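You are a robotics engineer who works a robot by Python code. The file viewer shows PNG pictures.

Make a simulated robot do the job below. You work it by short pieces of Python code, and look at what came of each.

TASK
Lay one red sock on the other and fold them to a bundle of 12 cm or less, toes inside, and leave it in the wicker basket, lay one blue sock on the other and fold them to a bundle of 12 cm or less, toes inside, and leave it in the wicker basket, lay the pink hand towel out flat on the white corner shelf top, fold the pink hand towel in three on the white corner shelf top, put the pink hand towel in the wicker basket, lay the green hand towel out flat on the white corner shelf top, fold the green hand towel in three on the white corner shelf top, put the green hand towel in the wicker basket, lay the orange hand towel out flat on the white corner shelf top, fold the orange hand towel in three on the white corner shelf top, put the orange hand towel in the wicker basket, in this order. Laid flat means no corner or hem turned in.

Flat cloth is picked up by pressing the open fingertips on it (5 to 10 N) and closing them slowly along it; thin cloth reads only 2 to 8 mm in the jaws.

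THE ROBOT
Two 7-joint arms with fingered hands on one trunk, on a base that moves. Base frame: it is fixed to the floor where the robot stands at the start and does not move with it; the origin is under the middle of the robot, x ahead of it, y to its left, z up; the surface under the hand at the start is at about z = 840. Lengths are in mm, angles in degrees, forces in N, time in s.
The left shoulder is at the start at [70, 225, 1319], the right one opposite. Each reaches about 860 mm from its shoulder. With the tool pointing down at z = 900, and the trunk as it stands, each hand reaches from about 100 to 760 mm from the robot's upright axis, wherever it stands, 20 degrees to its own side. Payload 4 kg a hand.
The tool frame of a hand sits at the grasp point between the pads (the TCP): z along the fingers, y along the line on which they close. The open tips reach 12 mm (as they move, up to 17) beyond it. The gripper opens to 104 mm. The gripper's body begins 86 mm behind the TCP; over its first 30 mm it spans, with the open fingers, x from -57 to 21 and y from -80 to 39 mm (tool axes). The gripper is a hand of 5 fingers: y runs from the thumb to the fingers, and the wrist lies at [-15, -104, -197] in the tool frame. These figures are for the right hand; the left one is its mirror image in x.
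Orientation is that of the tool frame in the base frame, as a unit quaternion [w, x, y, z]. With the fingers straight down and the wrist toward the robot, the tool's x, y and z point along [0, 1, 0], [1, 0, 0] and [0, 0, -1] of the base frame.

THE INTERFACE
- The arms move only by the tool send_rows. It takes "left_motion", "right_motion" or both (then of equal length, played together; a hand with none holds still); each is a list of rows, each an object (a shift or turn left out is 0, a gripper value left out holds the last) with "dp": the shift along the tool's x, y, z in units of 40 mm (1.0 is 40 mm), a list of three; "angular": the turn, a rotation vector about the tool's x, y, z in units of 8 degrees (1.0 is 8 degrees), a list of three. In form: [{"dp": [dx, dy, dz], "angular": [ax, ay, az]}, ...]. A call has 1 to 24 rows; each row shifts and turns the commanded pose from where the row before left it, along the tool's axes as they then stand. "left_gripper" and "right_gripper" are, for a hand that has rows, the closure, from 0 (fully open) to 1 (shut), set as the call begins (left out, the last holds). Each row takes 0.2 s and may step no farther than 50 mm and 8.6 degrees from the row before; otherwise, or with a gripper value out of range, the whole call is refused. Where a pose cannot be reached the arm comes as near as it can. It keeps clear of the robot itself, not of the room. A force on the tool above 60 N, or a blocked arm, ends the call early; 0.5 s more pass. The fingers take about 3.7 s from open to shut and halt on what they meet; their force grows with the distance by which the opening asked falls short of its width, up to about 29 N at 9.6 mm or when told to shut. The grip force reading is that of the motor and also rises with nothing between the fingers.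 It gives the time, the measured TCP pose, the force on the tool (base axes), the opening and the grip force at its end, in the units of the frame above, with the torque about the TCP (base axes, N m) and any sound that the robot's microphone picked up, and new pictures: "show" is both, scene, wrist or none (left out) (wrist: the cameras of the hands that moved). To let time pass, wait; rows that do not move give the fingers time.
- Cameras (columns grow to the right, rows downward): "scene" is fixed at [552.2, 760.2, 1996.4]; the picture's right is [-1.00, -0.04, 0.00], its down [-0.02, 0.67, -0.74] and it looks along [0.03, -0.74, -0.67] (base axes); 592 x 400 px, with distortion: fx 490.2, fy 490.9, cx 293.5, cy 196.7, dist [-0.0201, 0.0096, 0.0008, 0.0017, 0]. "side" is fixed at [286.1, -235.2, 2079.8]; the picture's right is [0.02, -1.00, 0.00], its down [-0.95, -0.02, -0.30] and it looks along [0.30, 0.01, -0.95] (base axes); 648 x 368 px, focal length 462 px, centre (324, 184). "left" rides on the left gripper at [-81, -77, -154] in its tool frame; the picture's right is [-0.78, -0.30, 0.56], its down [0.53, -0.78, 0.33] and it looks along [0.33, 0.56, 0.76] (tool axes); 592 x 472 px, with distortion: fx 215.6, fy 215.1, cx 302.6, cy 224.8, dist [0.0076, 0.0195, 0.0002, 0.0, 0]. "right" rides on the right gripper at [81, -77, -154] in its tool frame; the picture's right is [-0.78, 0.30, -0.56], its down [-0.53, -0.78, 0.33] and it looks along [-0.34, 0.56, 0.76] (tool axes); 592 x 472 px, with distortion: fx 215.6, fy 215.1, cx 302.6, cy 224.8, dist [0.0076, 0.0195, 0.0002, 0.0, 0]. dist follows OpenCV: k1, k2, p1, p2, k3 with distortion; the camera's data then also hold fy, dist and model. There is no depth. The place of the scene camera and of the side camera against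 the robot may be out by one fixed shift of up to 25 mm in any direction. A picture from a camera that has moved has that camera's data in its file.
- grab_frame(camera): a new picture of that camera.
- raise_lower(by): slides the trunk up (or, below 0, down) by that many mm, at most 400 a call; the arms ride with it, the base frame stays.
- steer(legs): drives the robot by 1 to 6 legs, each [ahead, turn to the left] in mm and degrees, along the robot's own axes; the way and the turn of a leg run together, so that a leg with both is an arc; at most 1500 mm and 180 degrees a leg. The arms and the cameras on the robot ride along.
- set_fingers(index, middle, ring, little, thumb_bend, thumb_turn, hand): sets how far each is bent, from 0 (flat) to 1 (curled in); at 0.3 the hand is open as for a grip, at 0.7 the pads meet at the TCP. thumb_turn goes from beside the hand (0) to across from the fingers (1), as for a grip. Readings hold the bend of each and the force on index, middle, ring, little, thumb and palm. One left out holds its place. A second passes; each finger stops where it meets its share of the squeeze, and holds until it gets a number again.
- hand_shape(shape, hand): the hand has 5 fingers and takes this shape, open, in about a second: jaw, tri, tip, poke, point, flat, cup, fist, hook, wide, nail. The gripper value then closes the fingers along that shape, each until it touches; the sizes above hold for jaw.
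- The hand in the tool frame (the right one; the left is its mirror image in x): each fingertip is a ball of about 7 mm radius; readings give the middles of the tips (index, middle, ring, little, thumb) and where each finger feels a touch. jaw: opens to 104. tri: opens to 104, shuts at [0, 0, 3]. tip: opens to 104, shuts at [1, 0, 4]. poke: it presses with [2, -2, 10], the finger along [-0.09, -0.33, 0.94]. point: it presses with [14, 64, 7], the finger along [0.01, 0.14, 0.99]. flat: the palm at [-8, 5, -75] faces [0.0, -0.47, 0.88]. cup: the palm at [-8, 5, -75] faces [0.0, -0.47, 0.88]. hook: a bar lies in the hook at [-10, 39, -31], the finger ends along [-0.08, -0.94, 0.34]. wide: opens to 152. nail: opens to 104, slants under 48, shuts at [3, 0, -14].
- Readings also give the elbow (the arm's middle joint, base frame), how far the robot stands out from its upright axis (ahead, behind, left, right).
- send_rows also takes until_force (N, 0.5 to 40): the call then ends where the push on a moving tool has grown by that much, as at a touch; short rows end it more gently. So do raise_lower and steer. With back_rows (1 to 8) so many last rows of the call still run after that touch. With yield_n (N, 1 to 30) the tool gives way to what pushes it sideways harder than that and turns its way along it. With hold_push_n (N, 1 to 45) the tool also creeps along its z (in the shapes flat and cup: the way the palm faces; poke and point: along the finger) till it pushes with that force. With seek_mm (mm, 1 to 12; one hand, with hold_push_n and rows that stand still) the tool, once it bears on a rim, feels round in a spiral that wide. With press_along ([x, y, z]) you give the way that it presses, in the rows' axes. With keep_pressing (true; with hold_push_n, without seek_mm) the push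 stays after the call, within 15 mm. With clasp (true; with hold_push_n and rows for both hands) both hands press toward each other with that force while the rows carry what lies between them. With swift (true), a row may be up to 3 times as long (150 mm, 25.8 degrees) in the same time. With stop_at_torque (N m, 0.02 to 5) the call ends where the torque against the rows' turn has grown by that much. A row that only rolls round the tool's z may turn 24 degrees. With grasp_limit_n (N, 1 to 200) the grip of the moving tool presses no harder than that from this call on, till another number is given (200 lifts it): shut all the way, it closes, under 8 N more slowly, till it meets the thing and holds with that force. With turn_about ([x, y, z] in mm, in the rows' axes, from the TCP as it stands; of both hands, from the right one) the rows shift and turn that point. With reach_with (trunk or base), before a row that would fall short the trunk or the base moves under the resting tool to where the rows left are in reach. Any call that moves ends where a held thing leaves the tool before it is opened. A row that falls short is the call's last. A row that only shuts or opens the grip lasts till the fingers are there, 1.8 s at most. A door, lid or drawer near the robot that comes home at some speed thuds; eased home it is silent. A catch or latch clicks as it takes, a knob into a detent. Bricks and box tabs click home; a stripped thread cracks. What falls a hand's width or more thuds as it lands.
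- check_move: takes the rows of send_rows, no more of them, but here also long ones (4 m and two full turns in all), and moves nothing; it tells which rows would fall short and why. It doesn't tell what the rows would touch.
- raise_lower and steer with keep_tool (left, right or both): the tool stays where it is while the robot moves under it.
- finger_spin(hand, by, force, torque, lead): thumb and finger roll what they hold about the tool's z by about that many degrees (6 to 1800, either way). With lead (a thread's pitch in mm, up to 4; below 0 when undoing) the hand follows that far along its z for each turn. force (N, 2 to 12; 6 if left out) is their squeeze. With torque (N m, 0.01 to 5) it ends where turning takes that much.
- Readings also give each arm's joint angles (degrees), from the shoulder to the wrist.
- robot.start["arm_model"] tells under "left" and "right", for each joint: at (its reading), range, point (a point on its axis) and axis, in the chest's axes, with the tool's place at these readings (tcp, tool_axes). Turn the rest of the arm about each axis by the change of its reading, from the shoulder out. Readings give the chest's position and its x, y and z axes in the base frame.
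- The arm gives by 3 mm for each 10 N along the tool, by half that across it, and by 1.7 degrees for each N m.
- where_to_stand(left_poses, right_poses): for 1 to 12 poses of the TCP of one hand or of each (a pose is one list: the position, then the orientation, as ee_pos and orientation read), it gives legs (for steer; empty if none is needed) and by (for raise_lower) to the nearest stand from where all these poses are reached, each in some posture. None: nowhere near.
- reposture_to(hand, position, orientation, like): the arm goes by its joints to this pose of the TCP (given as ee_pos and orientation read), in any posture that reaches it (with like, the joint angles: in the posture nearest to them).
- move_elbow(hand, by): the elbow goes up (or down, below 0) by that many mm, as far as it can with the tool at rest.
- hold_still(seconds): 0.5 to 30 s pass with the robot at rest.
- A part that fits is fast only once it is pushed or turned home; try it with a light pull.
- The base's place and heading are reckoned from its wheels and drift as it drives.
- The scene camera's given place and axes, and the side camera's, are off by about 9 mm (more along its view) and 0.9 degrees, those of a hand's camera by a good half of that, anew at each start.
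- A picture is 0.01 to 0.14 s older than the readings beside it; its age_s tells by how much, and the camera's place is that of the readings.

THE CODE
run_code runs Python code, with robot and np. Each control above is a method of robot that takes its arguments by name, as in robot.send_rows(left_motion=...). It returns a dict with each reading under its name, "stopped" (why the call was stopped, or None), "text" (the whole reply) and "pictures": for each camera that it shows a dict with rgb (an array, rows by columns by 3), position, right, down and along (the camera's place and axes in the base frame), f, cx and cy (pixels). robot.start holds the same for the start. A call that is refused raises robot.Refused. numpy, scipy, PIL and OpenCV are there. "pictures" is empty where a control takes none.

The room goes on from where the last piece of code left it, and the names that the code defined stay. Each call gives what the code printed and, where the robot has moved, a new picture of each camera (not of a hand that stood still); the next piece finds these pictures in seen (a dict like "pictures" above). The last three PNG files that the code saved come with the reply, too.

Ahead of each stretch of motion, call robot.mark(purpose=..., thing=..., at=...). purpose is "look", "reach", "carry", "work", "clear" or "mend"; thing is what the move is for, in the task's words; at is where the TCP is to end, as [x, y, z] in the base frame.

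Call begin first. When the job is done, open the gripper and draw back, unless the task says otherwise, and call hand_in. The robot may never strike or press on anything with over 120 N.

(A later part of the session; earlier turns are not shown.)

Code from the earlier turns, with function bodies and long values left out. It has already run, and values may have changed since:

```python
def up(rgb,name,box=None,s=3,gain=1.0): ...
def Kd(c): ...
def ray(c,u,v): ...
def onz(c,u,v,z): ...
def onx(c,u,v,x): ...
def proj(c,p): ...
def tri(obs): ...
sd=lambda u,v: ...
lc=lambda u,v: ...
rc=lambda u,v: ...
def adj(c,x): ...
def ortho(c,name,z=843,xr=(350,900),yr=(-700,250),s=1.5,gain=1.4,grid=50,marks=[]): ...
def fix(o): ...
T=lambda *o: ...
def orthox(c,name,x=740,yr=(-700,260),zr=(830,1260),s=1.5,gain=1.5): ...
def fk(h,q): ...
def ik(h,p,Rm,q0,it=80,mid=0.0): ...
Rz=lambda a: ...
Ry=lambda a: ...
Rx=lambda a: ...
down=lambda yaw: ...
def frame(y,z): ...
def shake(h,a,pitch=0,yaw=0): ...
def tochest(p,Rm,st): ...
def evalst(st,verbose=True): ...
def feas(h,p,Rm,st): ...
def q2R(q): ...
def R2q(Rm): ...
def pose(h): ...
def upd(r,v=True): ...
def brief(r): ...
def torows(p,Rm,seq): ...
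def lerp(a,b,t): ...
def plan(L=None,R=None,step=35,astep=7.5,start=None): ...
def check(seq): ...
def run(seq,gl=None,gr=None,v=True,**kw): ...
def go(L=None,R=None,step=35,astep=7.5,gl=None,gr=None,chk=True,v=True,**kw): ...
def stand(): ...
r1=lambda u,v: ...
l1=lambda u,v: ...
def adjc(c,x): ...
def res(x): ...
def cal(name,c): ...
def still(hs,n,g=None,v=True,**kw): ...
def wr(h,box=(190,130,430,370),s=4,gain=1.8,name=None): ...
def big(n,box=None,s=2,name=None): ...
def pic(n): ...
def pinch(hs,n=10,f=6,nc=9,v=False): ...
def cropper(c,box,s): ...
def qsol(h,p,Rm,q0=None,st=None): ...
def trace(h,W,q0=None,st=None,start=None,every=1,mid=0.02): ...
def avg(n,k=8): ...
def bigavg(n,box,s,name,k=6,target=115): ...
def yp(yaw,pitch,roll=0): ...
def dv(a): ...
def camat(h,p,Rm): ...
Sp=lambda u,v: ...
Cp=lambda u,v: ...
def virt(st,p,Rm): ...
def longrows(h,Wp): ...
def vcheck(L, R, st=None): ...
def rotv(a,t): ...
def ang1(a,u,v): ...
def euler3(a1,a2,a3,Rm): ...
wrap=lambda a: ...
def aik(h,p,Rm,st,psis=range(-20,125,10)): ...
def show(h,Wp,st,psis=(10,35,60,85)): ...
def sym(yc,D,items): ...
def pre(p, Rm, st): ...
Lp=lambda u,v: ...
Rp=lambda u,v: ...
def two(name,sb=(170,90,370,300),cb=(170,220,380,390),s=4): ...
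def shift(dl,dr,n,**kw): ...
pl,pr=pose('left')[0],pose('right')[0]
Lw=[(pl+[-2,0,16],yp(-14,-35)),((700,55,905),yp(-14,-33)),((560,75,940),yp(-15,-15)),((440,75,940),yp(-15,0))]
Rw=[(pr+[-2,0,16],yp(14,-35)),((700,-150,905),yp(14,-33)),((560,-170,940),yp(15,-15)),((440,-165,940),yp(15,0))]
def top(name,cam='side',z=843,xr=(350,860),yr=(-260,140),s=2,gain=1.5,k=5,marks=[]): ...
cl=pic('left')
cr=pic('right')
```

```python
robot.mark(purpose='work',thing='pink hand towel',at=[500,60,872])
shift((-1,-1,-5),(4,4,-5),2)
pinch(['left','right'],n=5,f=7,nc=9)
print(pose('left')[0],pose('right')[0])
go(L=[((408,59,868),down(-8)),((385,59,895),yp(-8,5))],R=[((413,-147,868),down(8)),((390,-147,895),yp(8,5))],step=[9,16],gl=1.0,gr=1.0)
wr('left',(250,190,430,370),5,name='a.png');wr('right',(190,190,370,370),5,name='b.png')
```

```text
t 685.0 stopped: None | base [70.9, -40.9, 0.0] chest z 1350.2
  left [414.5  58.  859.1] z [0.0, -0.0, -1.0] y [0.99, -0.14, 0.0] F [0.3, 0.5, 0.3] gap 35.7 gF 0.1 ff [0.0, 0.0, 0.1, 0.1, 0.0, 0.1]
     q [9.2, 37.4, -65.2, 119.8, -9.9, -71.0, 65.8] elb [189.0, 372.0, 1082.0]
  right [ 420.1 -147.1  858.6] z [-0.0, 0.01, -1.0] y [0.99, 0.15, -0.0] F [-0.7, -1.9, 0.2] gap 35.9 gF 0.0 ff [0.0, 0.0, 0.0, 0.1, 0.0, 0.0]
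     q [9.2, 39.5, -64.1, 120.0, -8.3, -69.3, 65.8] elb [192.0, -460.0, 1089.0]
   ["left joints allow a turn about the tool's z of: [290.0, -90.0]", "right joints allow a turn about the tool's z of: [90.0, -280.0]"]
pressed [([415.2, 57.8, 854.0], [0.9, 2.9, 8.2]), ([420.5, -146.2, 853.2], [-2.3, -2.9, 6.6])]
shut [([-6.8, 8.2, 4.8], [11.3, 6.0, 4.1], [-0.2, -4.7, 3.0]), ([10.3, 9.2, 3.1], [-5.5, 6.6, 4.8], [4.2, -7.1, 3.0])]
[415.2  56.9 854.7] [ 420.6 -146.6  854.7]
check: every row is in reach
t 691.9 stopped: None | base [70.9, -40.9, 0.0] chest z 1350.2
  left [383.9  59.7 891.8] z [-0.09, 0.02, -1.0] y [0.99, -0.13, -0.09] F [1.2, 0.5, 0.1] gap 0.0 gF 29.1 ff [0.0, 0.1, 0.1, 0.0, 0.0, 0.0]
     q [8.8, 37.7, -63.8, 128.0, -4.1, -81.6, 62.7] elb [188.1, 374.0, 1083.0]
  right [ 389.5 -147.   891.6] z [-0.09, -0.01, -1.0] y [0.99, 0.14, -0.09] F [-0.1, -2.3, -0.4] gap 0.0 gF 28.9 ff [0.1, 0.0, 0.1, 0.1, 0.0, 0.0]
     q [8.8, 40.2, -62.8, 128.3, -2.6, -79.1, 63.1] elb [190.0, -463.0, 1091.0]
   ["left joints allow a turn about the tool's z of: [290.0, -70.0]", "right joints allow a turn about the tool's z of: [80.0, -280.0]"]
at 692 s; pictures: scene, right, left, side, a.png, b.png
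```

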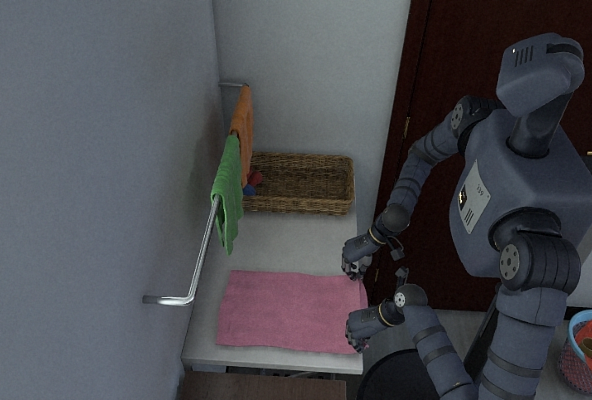

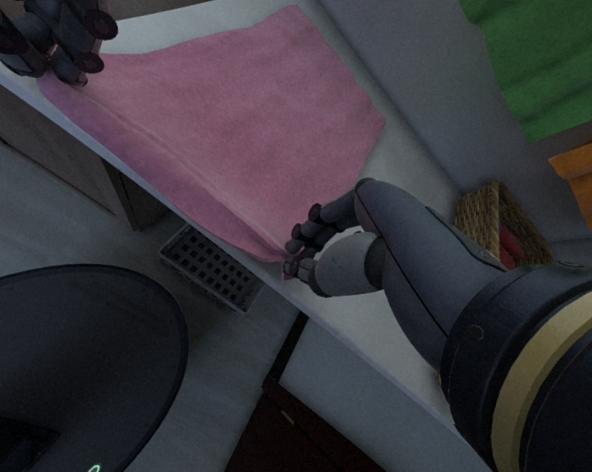

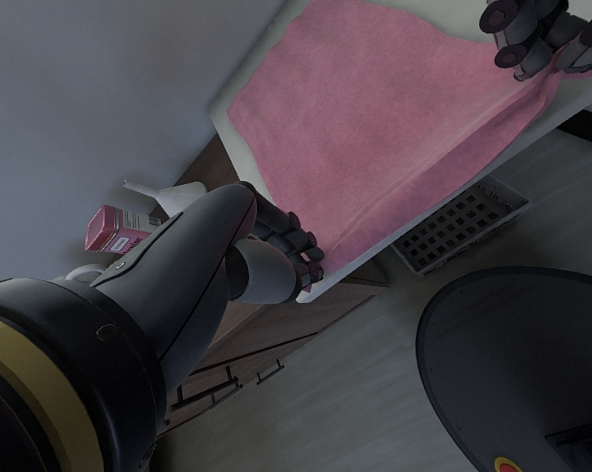

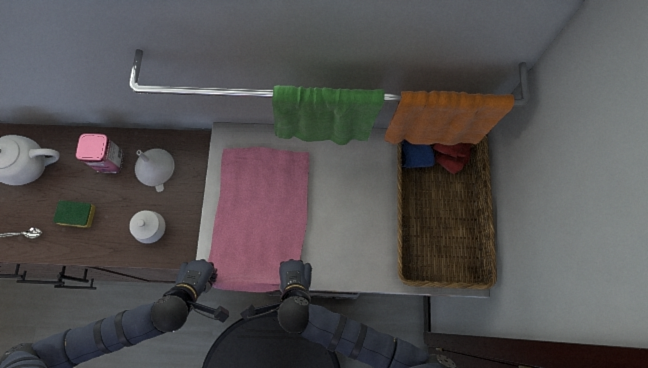

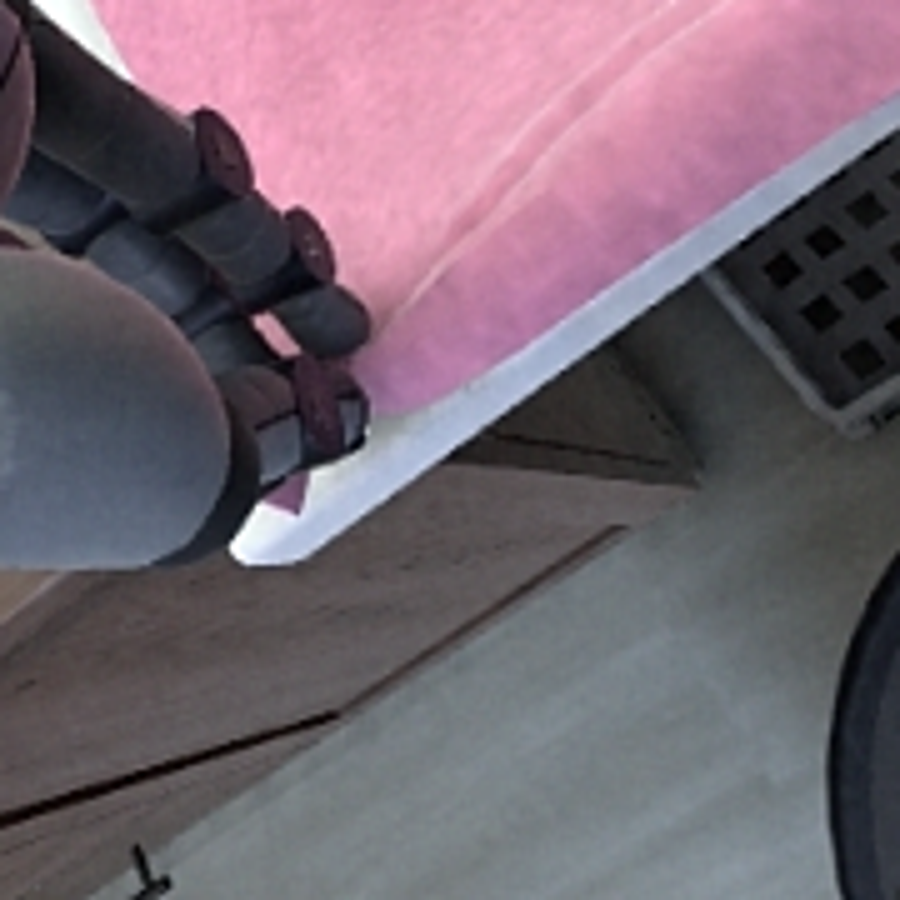

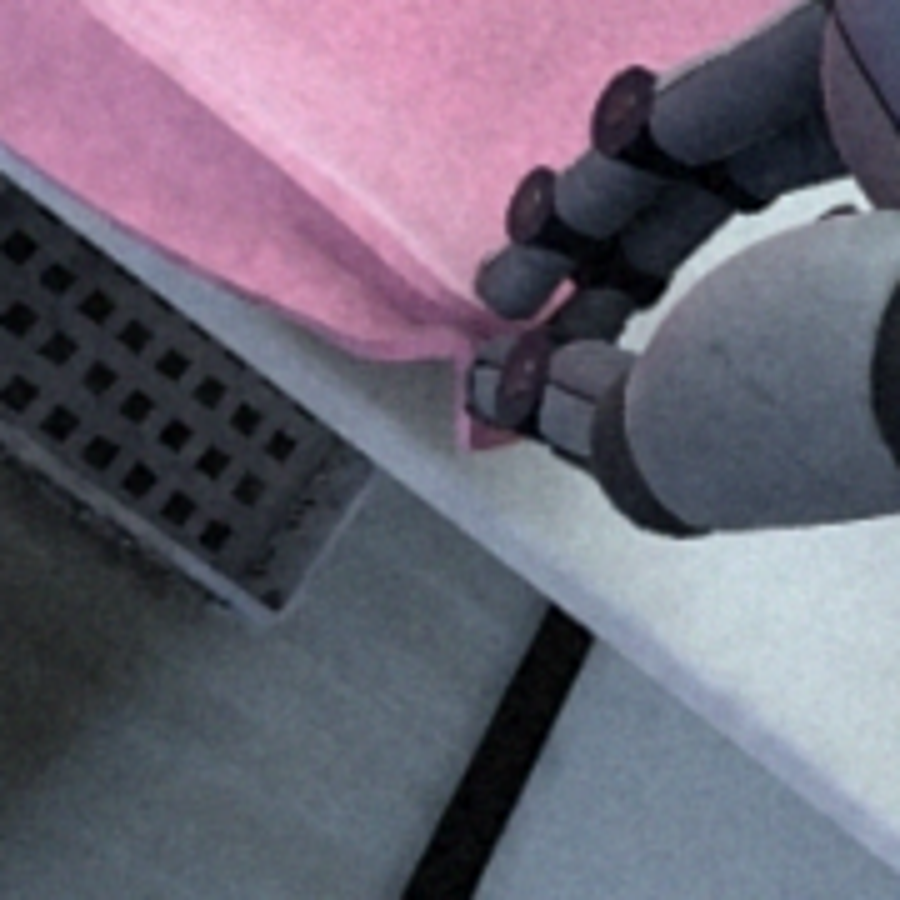

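```python
def pair(yc,D,items,dx=0):
    L=[((x-dx,yc+D/2,z),yp(-yw,pt)) for x,z,yw,pt in items]
    R_=[((x+dx,yc-D/2,z),yp(yw,pt)) for x,z,yw,pt in items]
    return L,R_
l_,r_=pair(-44,206,[(350,915,7,12),(324,932,6,18),(345,952,4,22),(400,960,2,28),(445,948,0,33)],2)
go(L=l_,R=r_,step=18,gl=1.0,gr=1.0)
top('a.png',xr=(330,760));top('b.png','scene',xr=(330,760))
```

```text
check: every row is in reach
t 695.4 stopped: None | base [70.9, -40.9, 0.0] chest z 1350.4
  left [443.5  59.  947.4] z [-0.55, -0.0, -0.84] y [0.84, 0.0, -0.55] F [-1.3, 0.3, -0.3] gap 0.0 gF 29.2 ff [0.0, 0.1, 0.0, 0.0, 0.0, 0.0]
     q [25.3, 24.1, -46.3, 112.4, 33.7, -107.7, 53.3] elb [282.0, 308.0, 1079.0]
  right [ 447.2 -146.6  948.4] z [-0.55, -0.0, -0.84] y [0.84, -0.0, -0.55] F [-3.7, -0.2, -2.1] gap 0.0 gF 29.0 ff [0.1, 0.0, 0.1, 0.0, 0.0, 0.1]
     q [26.1, 26.4, -46.5, 112.7, 35.5, -106.7, 53.6] elb [285.0, -397.0, 1085.0]
   ["left joints allow a turn about the tool's z of: [210.0, -120.0]", "right joints allow a turn about the tool's z of: [120.0, -210.0]"]
at 695 s; pictures: scene, right, left, side, a.png, b.png
```

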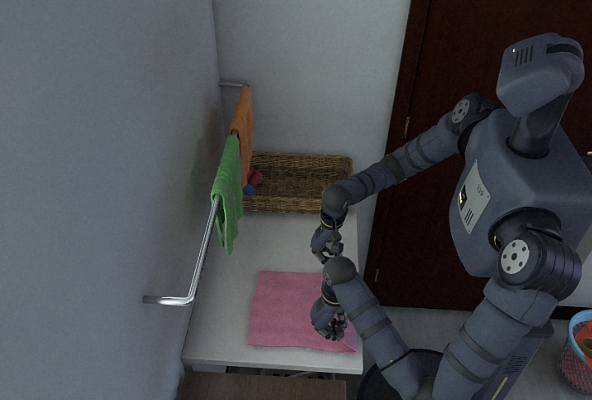

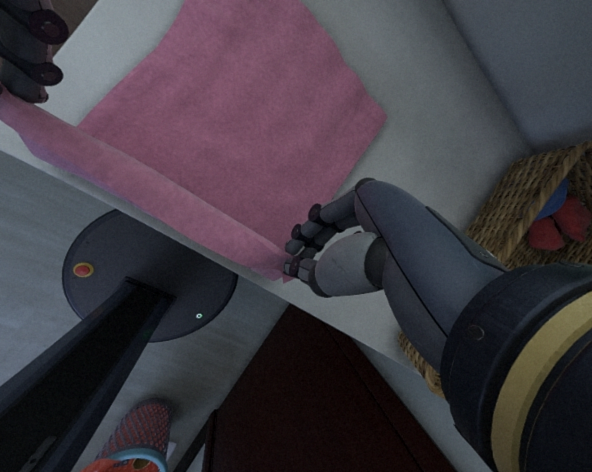

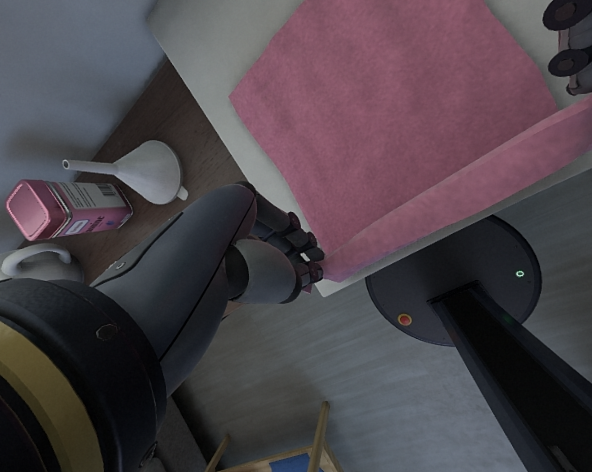

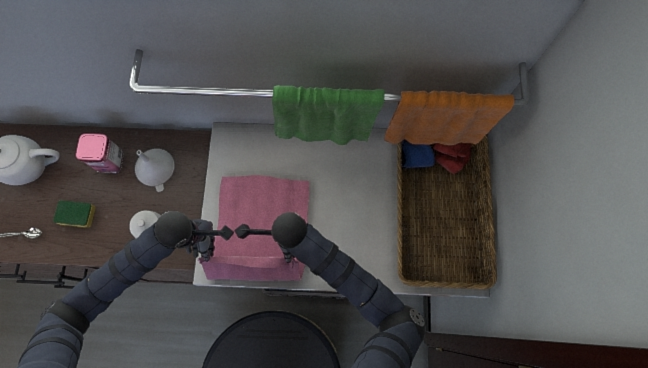

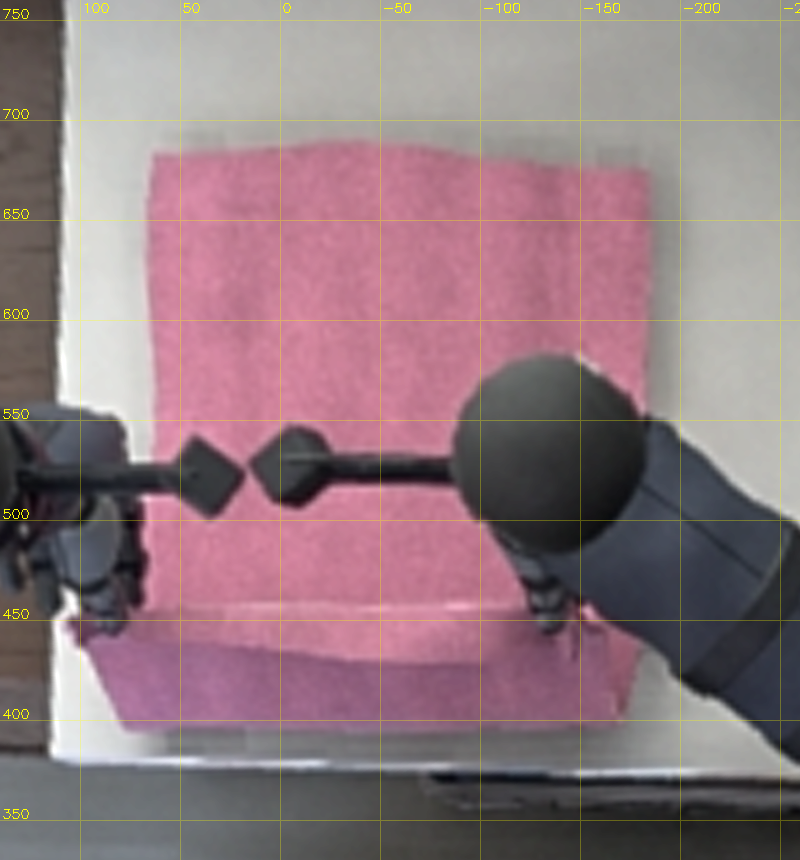

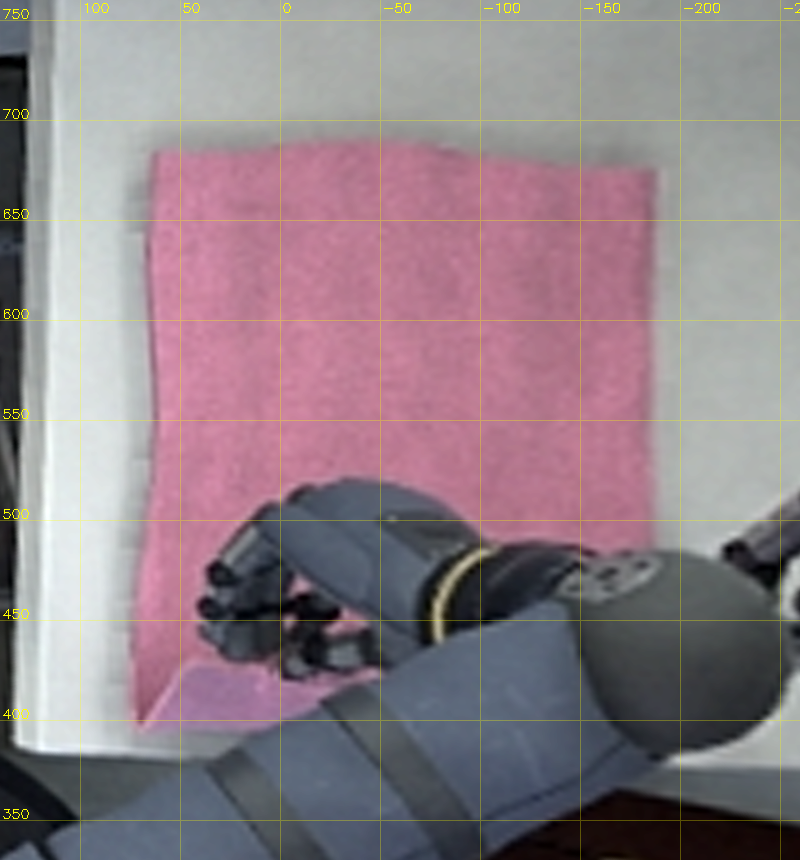

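```python
l_,r_=pair(-56,208,[(482,918,-4,36),(505,888,-6,38),(513,872,-6,38)],0)
go(L=l_,R=r_,step=14,gl=1.0,gr=1.0,v=False)
still(['left','right'],3,0.78,v=False)
l_,r_=pair(-56,214,[(540,880,-6,36),(580,915,-2,22)],0)
go(L=l_,R=r_,step=[10,16],gl=0.7,gr=0.7)
top('a.png',xr=(330,760));top('b.png','scene',xr=(330,760))
```

```text
check: every row is in reach
check: every row is in reach
t 700.9 stopped: None | base [70.9, -40.9, 0.0] chest z 1350.9
  left [580.4  50.8 915.2] z [-0.37, -0.01, -0.93] y [0.93, 0.03, -0.37] F [1.6, 1.1, 0.4] gap 31.5 gF 0.0 ff [0.0, 0.0, 0.1, 0.0, 0.0, 0.1]
     q [35.1, 18.3, -48.3, 88.9, 26.7, -89.6, 46.2] elb [332.0, 276.0, 1098.0]
  right [ 579.3 -162.5  915.8] z [-0.37, 0.01, -0.93] y [0.93, -0.03, -0.37] F [-3.5, -1.8, -0.6] gap 30.6 gF 0.1 ff [0.1, 0.0, 0.0, 0.0, 0.0, 0.0]
     q [33.9, 23.6, -46.9, 91.8, 29.2, -88.4, 45.1] elb [323.0, -382.0, 1103.0]
   ["left joints allow a turn about the tool's z of: [120.0, -50.0]", "right joints allow a turn about the tool's z of: [50.0, -120.0]"]
at 701 s; pictures: scene, right, left, side, a.png, b.png
```

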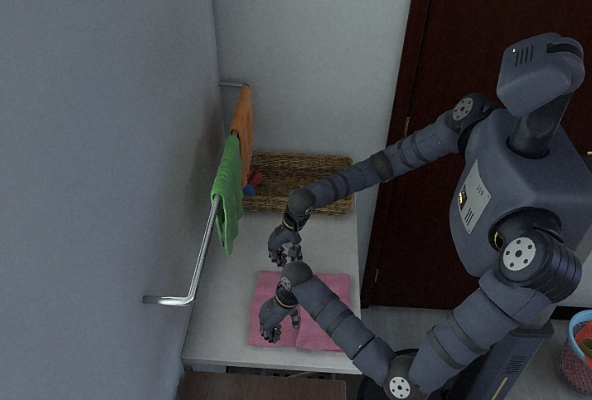

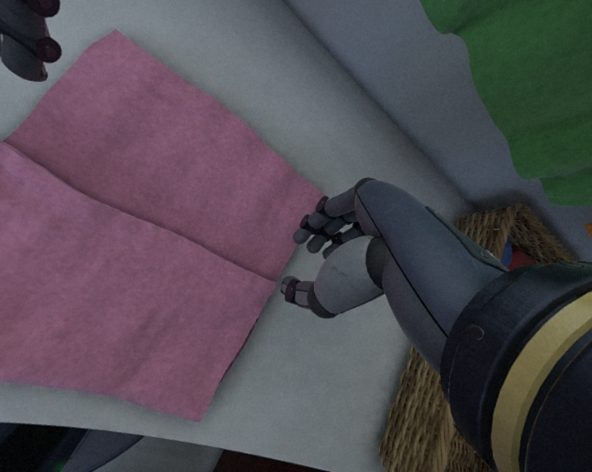

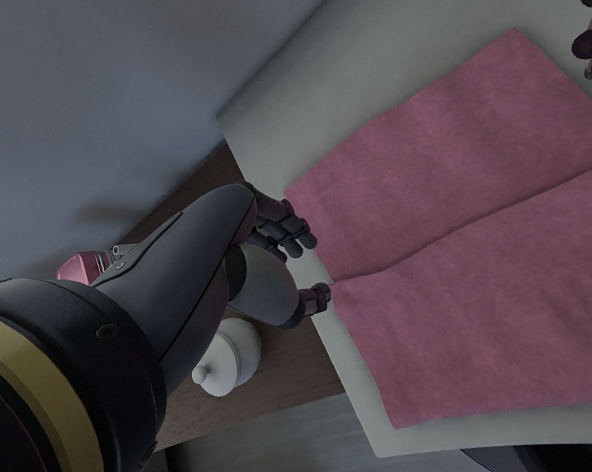

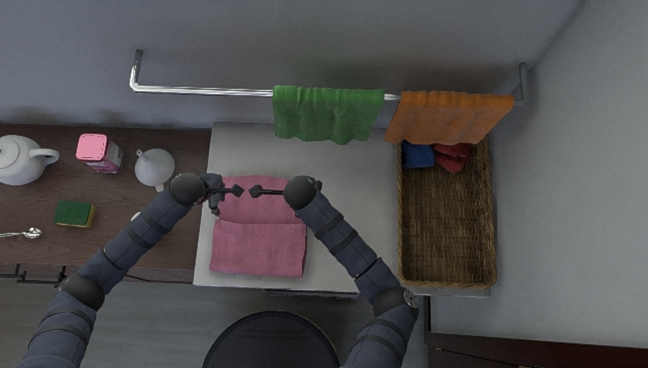

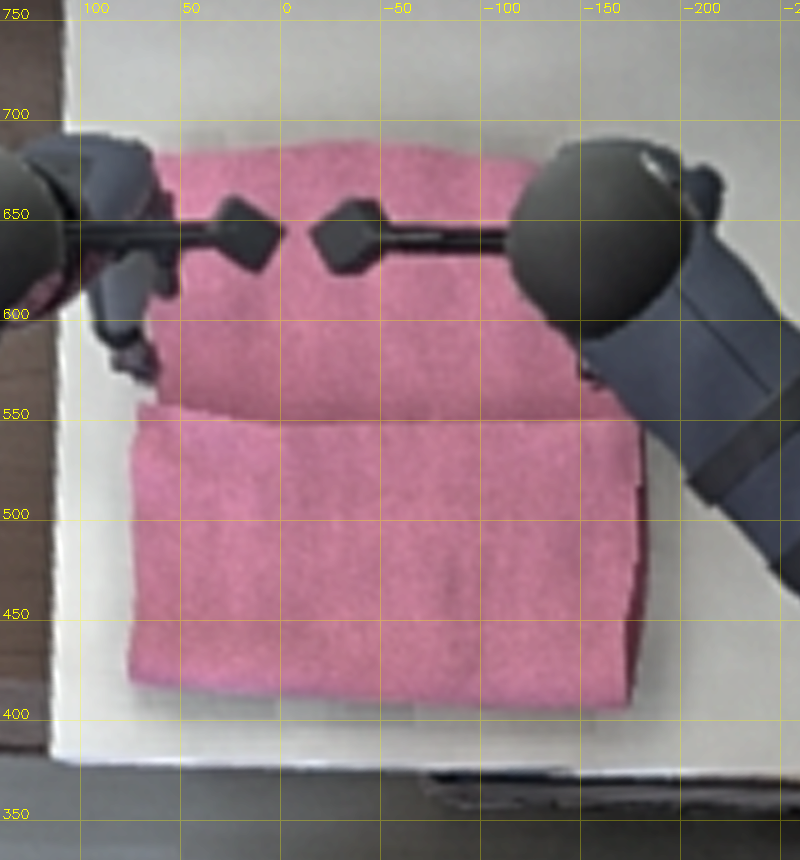

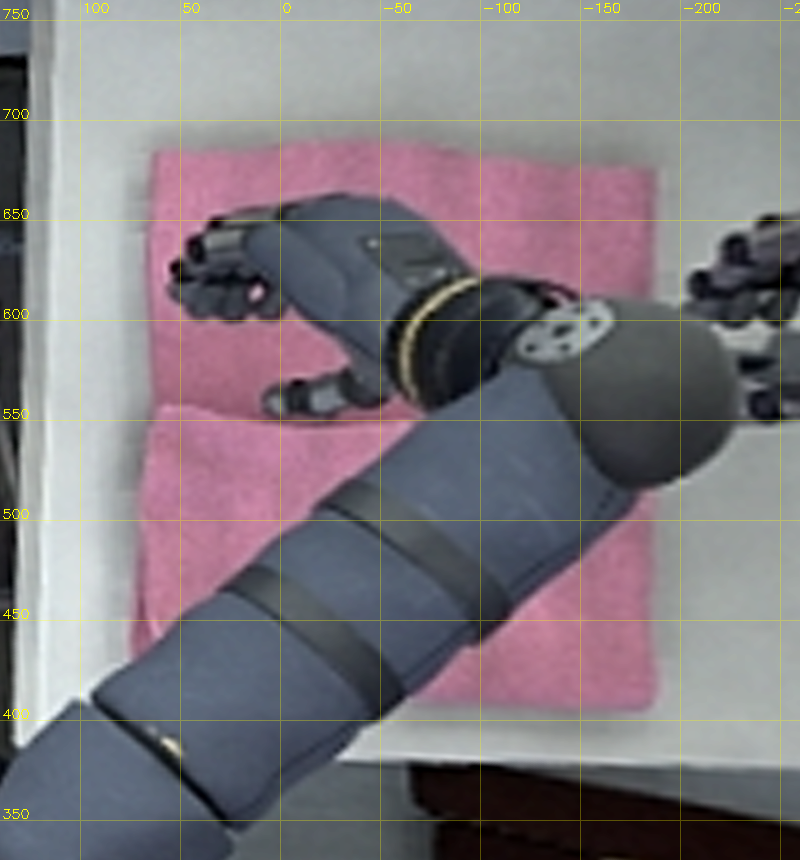

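```python
robot.mark(purpose='reach',thing='pink hand towel',at=[671,43,853])
go(L=[((655,45,895),yp(-7,4)),((671,43,872),down(-8)),((671,43,860),down(-8))],R=[((650,-163,895),yp(7,4)),((665,-163,872),down(8)),((665,-163,860),down(8))],step=[26,14,10],gl=0.66,gr=0.66,v=False)
robot.mark(purpose='work',thing='pink hand towel',at=[465,43,876])
pinch(['left','right'],n=5,f=7,nc=9)
l_,r_=pair(-60,206,[(664,870,8,-2),(648,900,8,-10),(612,930,9,-20)],-3)
go(L=l_,R=r_,step=[9,15,18],gl=1.0,gr=1.0)
top('a.png',xr=(330,760));top('b.png','scene',xr=(330,760))
```

```text
check: every row is in reach
pressed [([670.5, 43.1, 854.1], [1.2, 2.1, 6.3]), ([665.2, -163.1, 853.2], [-1.9, -3.7, 8.1])]
shut [([-5.9, 3.7, 4.1], [9.0, 1.5, 4.6], [-0.4, -11.8, 1.6]), ([6.3, 0.8, 3.0], [-8.9, 0.1, 2.9], [1.2, -13.5, 2.1])]
check: every row is in reach
t 710.6 stopped: None | base [70.9, -40.9, 0.0] chest z 1351.1
  left [615.7  44.  926. ] z [0.34, -0.05, -0.94] y [0.93, -0.14, 0.34] F [0.0, 0.9, -1.2] gap 0.0 gF 29.2 ff [0.1, 0.0, 0.1, 0.1, 0.0, 0.1]
     q [19.0, 25.8, -50.1, 102.7, -11.9, -54.6, 54.2] elb [249.0, 316.0, 1068.0]
  right [ 609.4 -163.5  925.6] z [0.34, 0.06, -0.94] y [0.93, 0.15, 0.34] F [-1.3, -2.9, 0.3] gap 0.0 gF 28.8 ff [0.0, 0.0, 0.0, 0.0, 0.1, 0.0]
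     q [14.3, 31.0, -44.3, 105.9, -8.6, -50.6, 51.0] elb [226.0, -422.0, 1074.0]
   ["left joints allow a turn about the tool's z of: [60.0, -70.0]", "right joints allow a turn about the tool's z of: [80.0, -60.0]"]
at 711 s; pictures: scene, right, left, side, a.png, b.png
```

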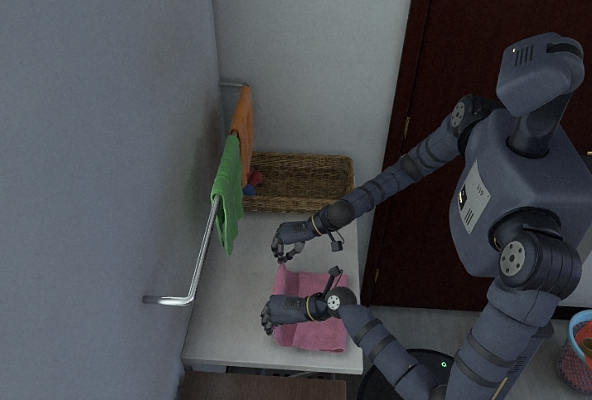

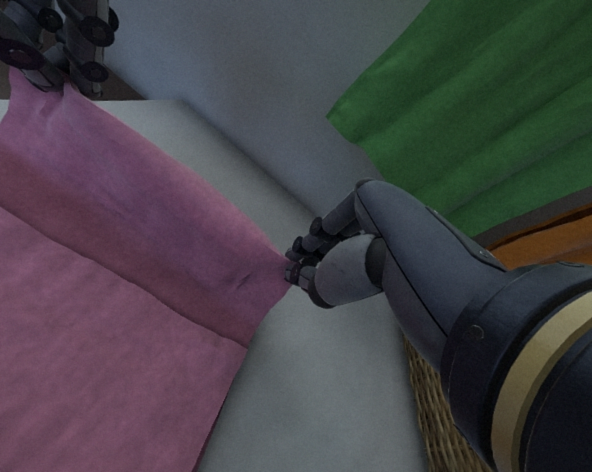

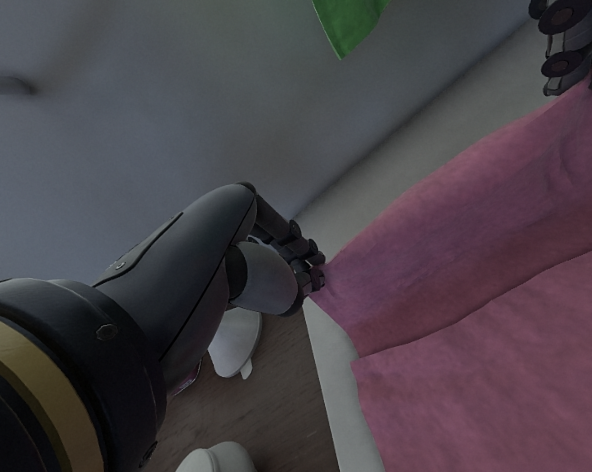

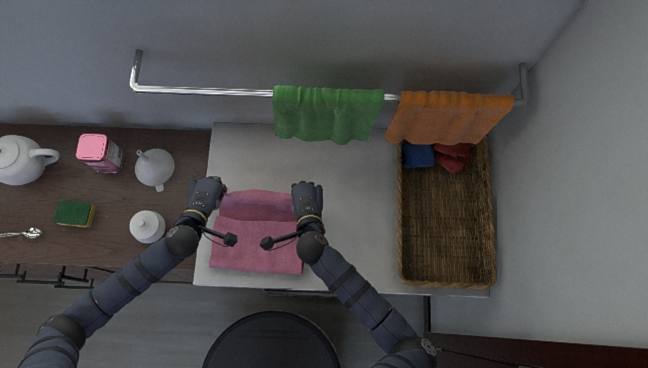

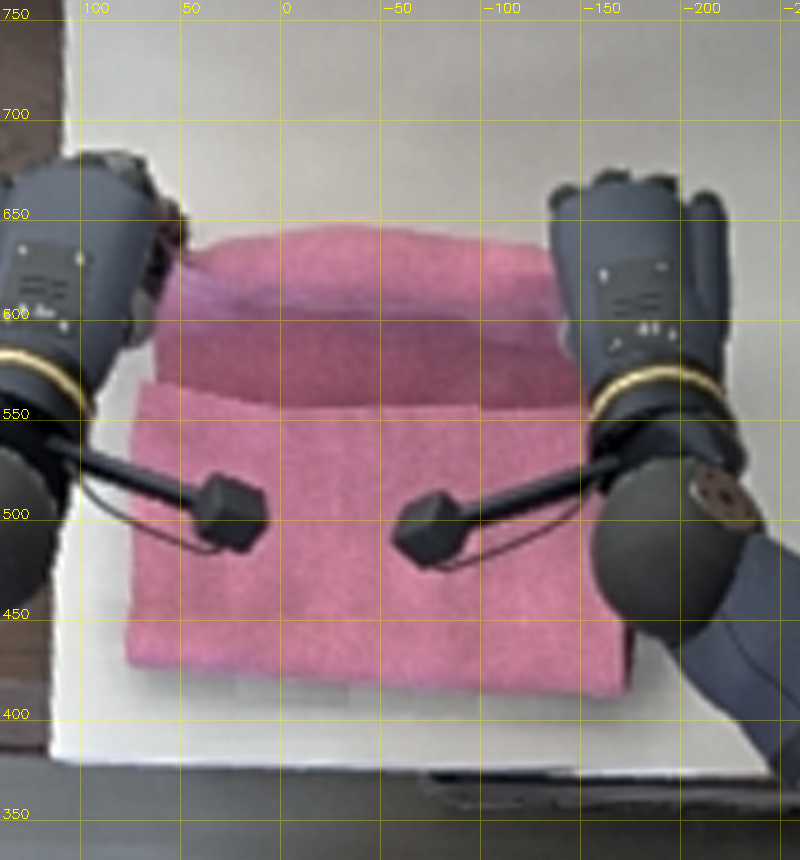

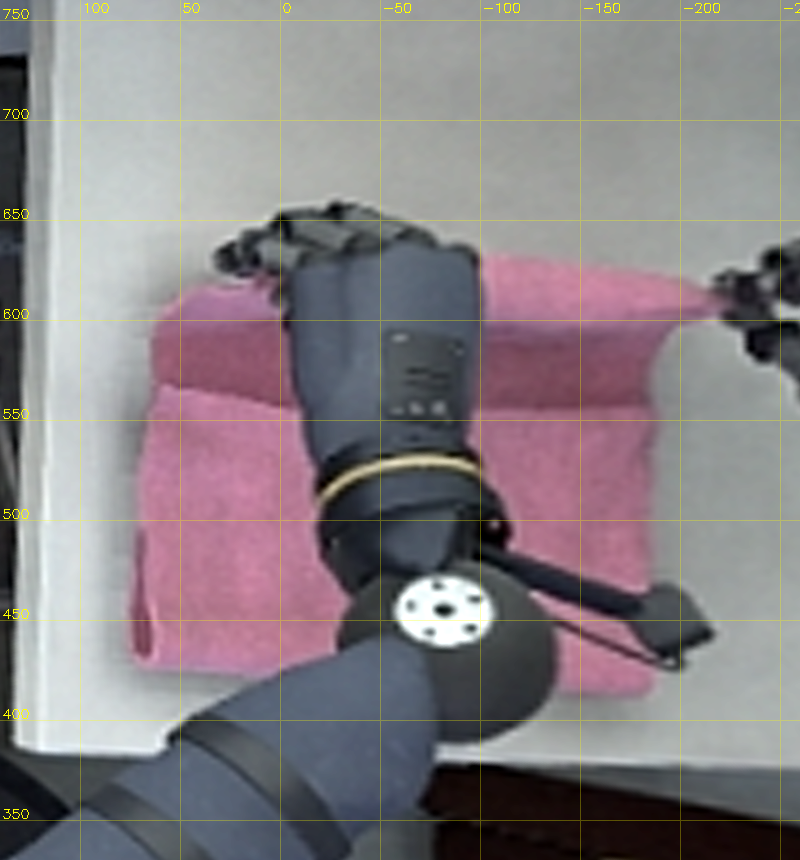

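```python
l_,r_=pair(-58,206,[(560,945,9,-29),(512,928,10,-36),(480,897,10,-41)],-4)
l2,r2=pair(-55,206,[(467,884,10,-42)],-5)
print(vcheck(l_+l2+pair(-55,210,[(440,892,10,-40),(415,915,10,-32)],-5)[0],r_+r2+pair(-55,210,[(440,892,10,-40),(415,915,10,-32)],-5)[1])[:200])
go(L=l_+l2,R=r_+r2,step=16,gl=1.0,gr=1.0,v=False)
still(['left','right'],3,0.78,v=False)
l_,r_=pair(-55,210,[(440,893,10,-40),(415,915,8,-30)],-5)
go(L=l_,R=r_,step=[10,14],gl=0.5,gr=0.5)
top('a.png',z=852,xr=(330,660),s=2.4);top('b.png','scene',z=852,xr=(330,660),s=2.4)
```

```text
every row is in reach
left fingertips at the last pose, as now bent (base frame): [[425.0, 44.0, 913.0], [425.0, 59.0, 912.0], [425.0, 78.0, 916.0], [423.0, 93.0, 927.0], [412.0, 52.0, 908.0]]
right f
check: every row is in reach
check: every row is in reach
t 716.6 stopped: None | base [70.9, -40.9, 0.0] chest z 1350.6
  left [420.4  49.8 915.1] z [0.5, -0.07, -0.86] y [0.86, -0.12, 0.5] F [1.7, 1.1, -3.6] gap 51.3 gF 0.0 ff [0.0, 0.0, 0.1, 0.0, 0.0, 0.0]
     q [-19.7, 30.0, -47.7, 122.0, -58.3, -48.7, 73.2] elb [51.0, 338.0, 1070.0]
  right [ 409.3 -160.6  915.4] z [0.49, 0.07, -0.87] y [0.86, 0.11, 0.5] F [0.5, -1.5, -2.4] gap 50.8 gF 0.0 ff [0.0, 0.0, 0.1, 0.1, 0.0, 0.0]
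     q [-30.4, 29.1, -35.5, 124.6, -58.0, -39.1, 70.8] elb [6.0, -415.0, 1089.0]
   ["left joints allow a turn about the tool's z of: [310.0, -70.0]", "right joints allow a turn about the tool's z of: [60.0, -300.0]"]
at 717 s; pictures: scene, right, left, side, a.png, b.png
```

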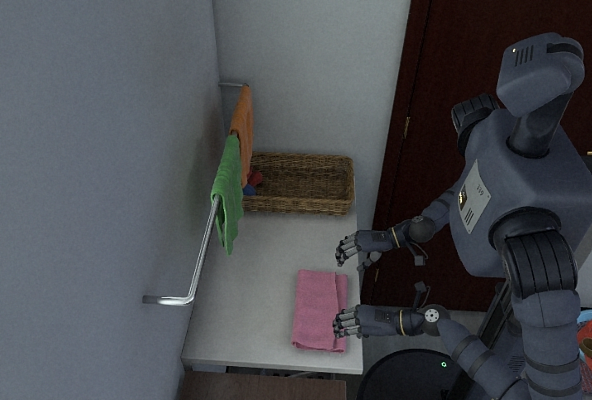

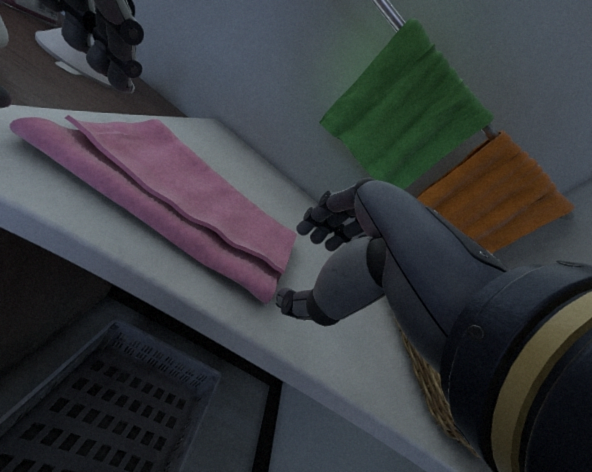

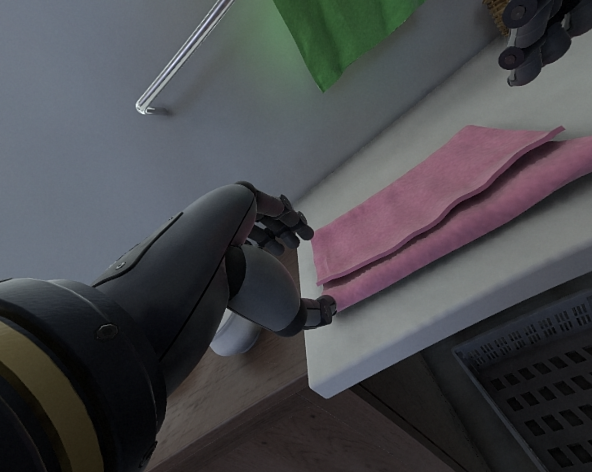

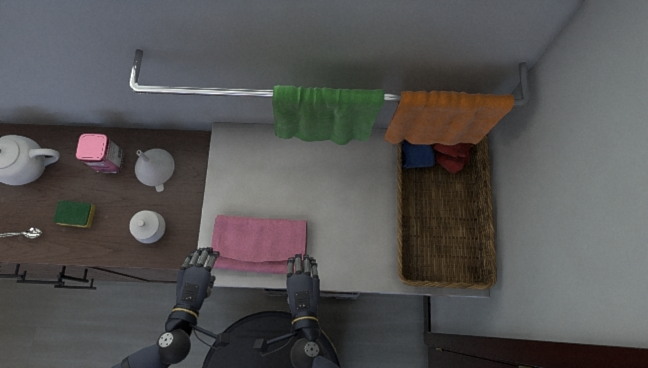

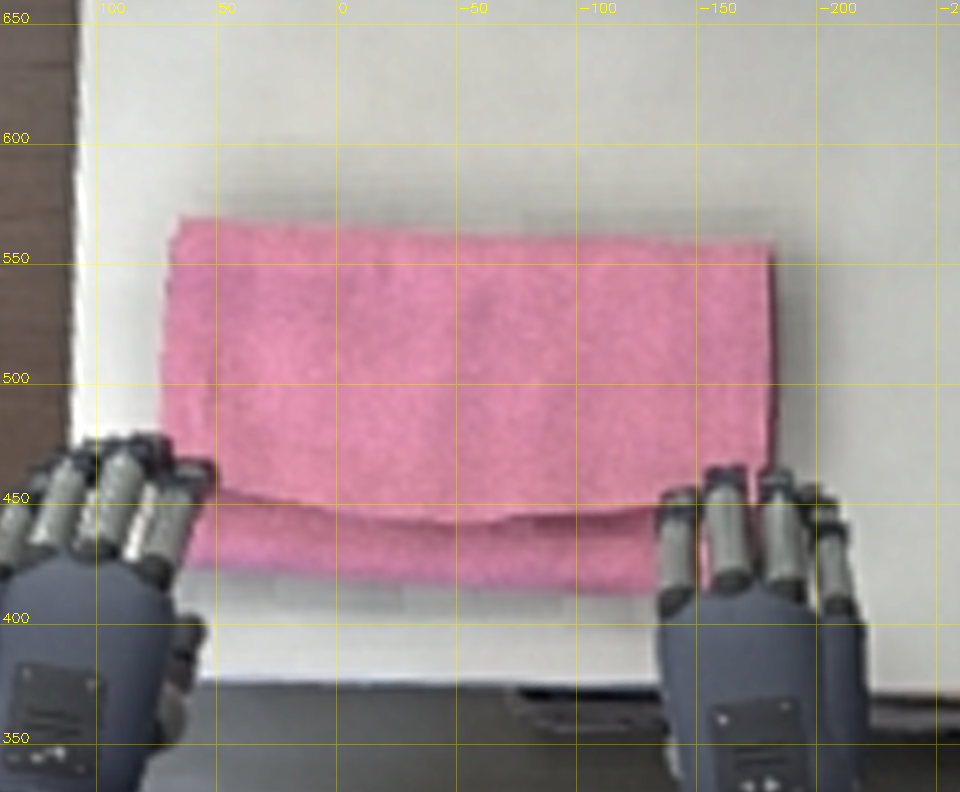

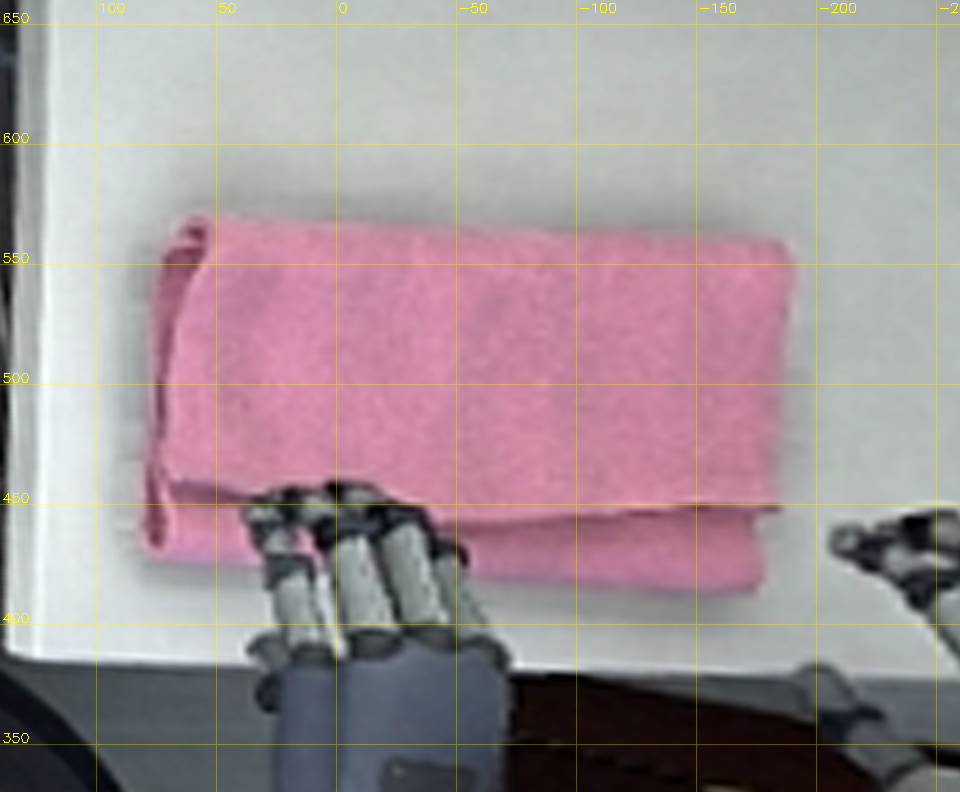

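```python
upd(robot.hold_still(seconds=0.8),False)
def duo(c,yaw,D,z,pt,yl=0,yr=18):
    u=np.array([-np.sin(np.radians(yaw)),np.cos(np.radians(yaw))])*D/2
    return ((c[0]+u[0],c[1]+u[1],z),yp(yaw+yl,pt)),((c[0]-u[0],c[1]-u[1],z),yp(yaw+yr,pt))
def duos(items):
    o=[duo(*i) for i in items];return [a for a,b in o],[b for a,b in o]
SB=(100,-58,-60,1351)
l0,r0=duos([((443,-50),-4,204,862,-12,4,22),((510,-35),-2,204,985,-15,3,20),((590,10),0,204,1075,-18,0,18)])
l1,r1=duos([((552,-590),-90,204,1040,-20,8,22),((552,-592),-90,204,958,-20,8,22),((552,-517),-90,204,872,-5,8,22),((552,-490),-90,204,1000,-5,8,22)])
l1=[w+(SB,) for w in l1];r1=[w+(SB,) for w in r1]
print(vcheck(l0+l1,r0+r1)[:600])
show('left',l0+l1,stand());print();show('right',r0+r1,stand())
for w in r1: print([e.round(0).tolist() for ps,q,e in aik('right',w[0],w[1],SB,(30,60))[1] if q[5]<0])
```

```text
every row is in reach
left fingertips at the last pose, as now bent (base frame): [[751.0, 204.0, 996.0], [758.0, 220.0, 996.0], [764.0, 236.0, 1000.0], [771.0, 249.0, 1012.0], [692.0, 235.0, 991.0]]
right fingertips at the last pose, as now bent (base frame): [[653.0, 48.0, 997.0], [651.0, 32.0, 998.0], [649.0, 15.0, 1001.0], [647.0, 1.0, 1014.0], [586.0, 52.0, 993.0]]
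[450  52 862] d377 10:[19, -32, -59, 54] | 35:[32, -29, -70, 75] | 60:[37, -22, -79, 95] | 85:[32, -12, -86, 116]
[514  67 985] d317 10:[12, -21, -74, 34] | 35:[29, -16, -81, 56] | 60:[40, -9, -86, 79] | 85:[40, 0, -88, 102]
[ 590  112 1075] d318 10:[7, -7, -82, 17] | 35:[27, 0, -83, 40] | 60:[43, 7, -82, 64] | 85:[50, 13, -78, 87]
[ 654 -590 1040] d548 10:[10, 33, -56, -26] | 35:[23, 44, -47, -12] | 60:[34, 54, -36, 3] | 85:[40, 60, -23, 19]
[ 654 -592  958] d579 10:[9, 38, -44, -36] | 35:[20, 49, -35, -22] | 60:[29, 58, -25, -7] | 85:[34, 63, -14, 11]
[ 654 -517  872] d583 10:[10, 31, -52, -35] | 35:[21, 44, -45, -22] | 60:[30, 57, -35, -10] | 85:[35, 70, -24, 1]
[ 654 -490 1000] d511 10:[12, 28, -75, -25] | 35:[28, 42, -65, -11] | 60:[42, 54, -53, 3] | 85:[50, 64, -38, 15]

[ 436 -152  862] d361 10:[16, -6, -42, 14] | 35:[34, -17, -47, 45] | 35:[146, -17, -47, 45] | 60:[46, -22, -54, 72] | 85:[46, -23, -63, 96]
[ 506 -137  985] d310 10:[12, 1, -65, 9] | 35:[31, -1, -65, 34] | 60:[45, -2, -66, 60] | 85:[48, -3, -67, 85]
[ 590  -92 1075] d342 10:[4, 1, -79, 11] | 35:[22, 7, -77, 34] | 60:[35, 12, -73, 57] | 85:[40, 15, -68, 80]
[ 450 -590 1040] d508 10:[-12, -31, -74, 47] | 35:[-1, -16, -80, 62] | 60:[6, 0, -83, 79] | 85:[7, 16, -81, 96]
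[ 450 -592  958] d541 10:[-11, -35, -63, 55] | 35:[-1, -21, -70, 70] | 60:[4, -6, -74, 85] | 85:[4, 9, -73, 101]
[ 450 -517  872] d565 10:[-13, -26, -67, 59] | 35:[-5, -10, -71, 72] | 60:[-2, 6, -71, 87] | 85:[-3, 23, -68, 101]
[ 450 -490 1000] d502 10:[-15, -24, -88, 50] | 35:[-5, -5, -92, 67] | 60:[1, 13, -91, 84] | 85:[1, 31, -85, 100]
[[77.0, -406.0, 1106.0], [66.0, -480.0, 1174.0]]
[[69.0, -390.0, 1091.0], [66.0, -459.0, 1147.0]]
[[84.0, -369.0, 1087.0], [90.0, -431.0, 1135.0]]
[[92.0, -387.0, 1102.0], [91.0, -464.0, 1171.0]]
at 717 s; pictures: scene, side
```

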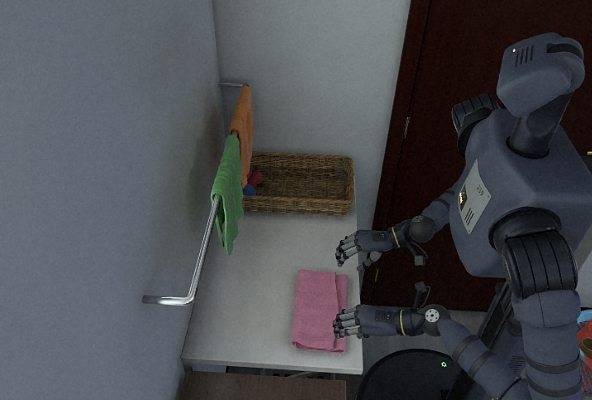

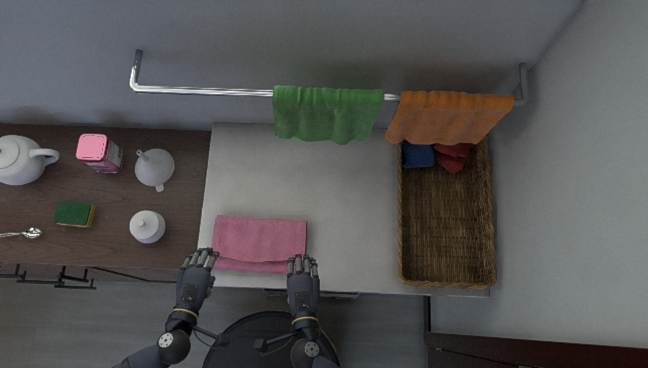

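```python
robot.mark(purpose='reach',thing='pink hand towel',at=[448,52,858])
go(L=[((440,52,890),yp(-2,-16)),((445,52,868),yp(0,-12))],R=[((428,-151,890),yp(15,-16)),((432,-149,868),yp(16,-12))],step=[14,11],gl=0.43,gr=0.43,v=False)
pinch(['left','right'],n=5,f=5,nc=11)
robot.mark(purpose='carry',thing='pink hand towel',at=[654,-517,872])
pl,pr=pose('left')[0],pose('right')[0];print(pl,pr)
go(L=[(pl+[6,0,18],yp(0,-12)),(pl+[20,0,50],yp(0,-13))],R=[(pr+[6,0,18],yp(16,-12)),(pr+[20,0,50],yp(17,-13))],step=[9,14],gl=1.0,gr=1.0)
wr('left',(230,120,470,360),4,name='a.png');wr('right',(130,120,370,360),4,name='b.png');big('scene',(260,250,380,370),8,'c.png')
```

```text
check: every row is in reach
pressed [([446.1, 51.1, 860.3], [-1.6, 2.0, 5.8]), ([433.7, -147.9, 859.8], [-1.7, -4.9, 5.1])]
shut [([-7.4, 10.4, 5.6], [12.5, 8.4, 5.1], [-2.3, -7.9, 1.4]), ([6.8, 6.4, 5.2], [-10.2, 7.5, 5.4], [2.7, -10.1, 3.3])]
[446.8  50.8 860.5] [ 435.8 -146.8  859.9]
check: every row is in reach
t 728.5 stopped: None | base [70.9, -40.9, 0.0] chest z 1350.6
  left [467.   51.6 907.2] z [0.22, -0.0, -0.98] y [0.98, -0.0, 0.22] F [1.5, -2.6, -1.4] gap 0.0 gF 28.9 ff [0.1, 0.0, 0.1, 0.1, 0.1, 0.1]
     q [-6.9, 21.7, -43.3, 121.0, -26.9, -67.7, 52.3] elb [114.0, 295.0, 1039.0]
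  right [ 455.  -147.   905.6] z [0.2, 0.06, -0.98] y [0.93, 0.28, 0.21] F [-3.2, -1.8, -1.1] gap 0.0 gF 28.7 ff [0.0, 0.0, 0.0, 0.1, 0.0, 0.0]
     q [-6.2, 35.5, -42.9, 124.3, -11.7, -55.0, 44.6] elb [125.0, -444.0, 1074.0]
   ["left joints allow a turn about the tool's z of: [310.0, -50.0]", "right joints allow a turn about the tool's z of: [70.0, -290.0]"]
at 730 s; pictures: scene, right, left, side, a.png, b.png, c.png
```

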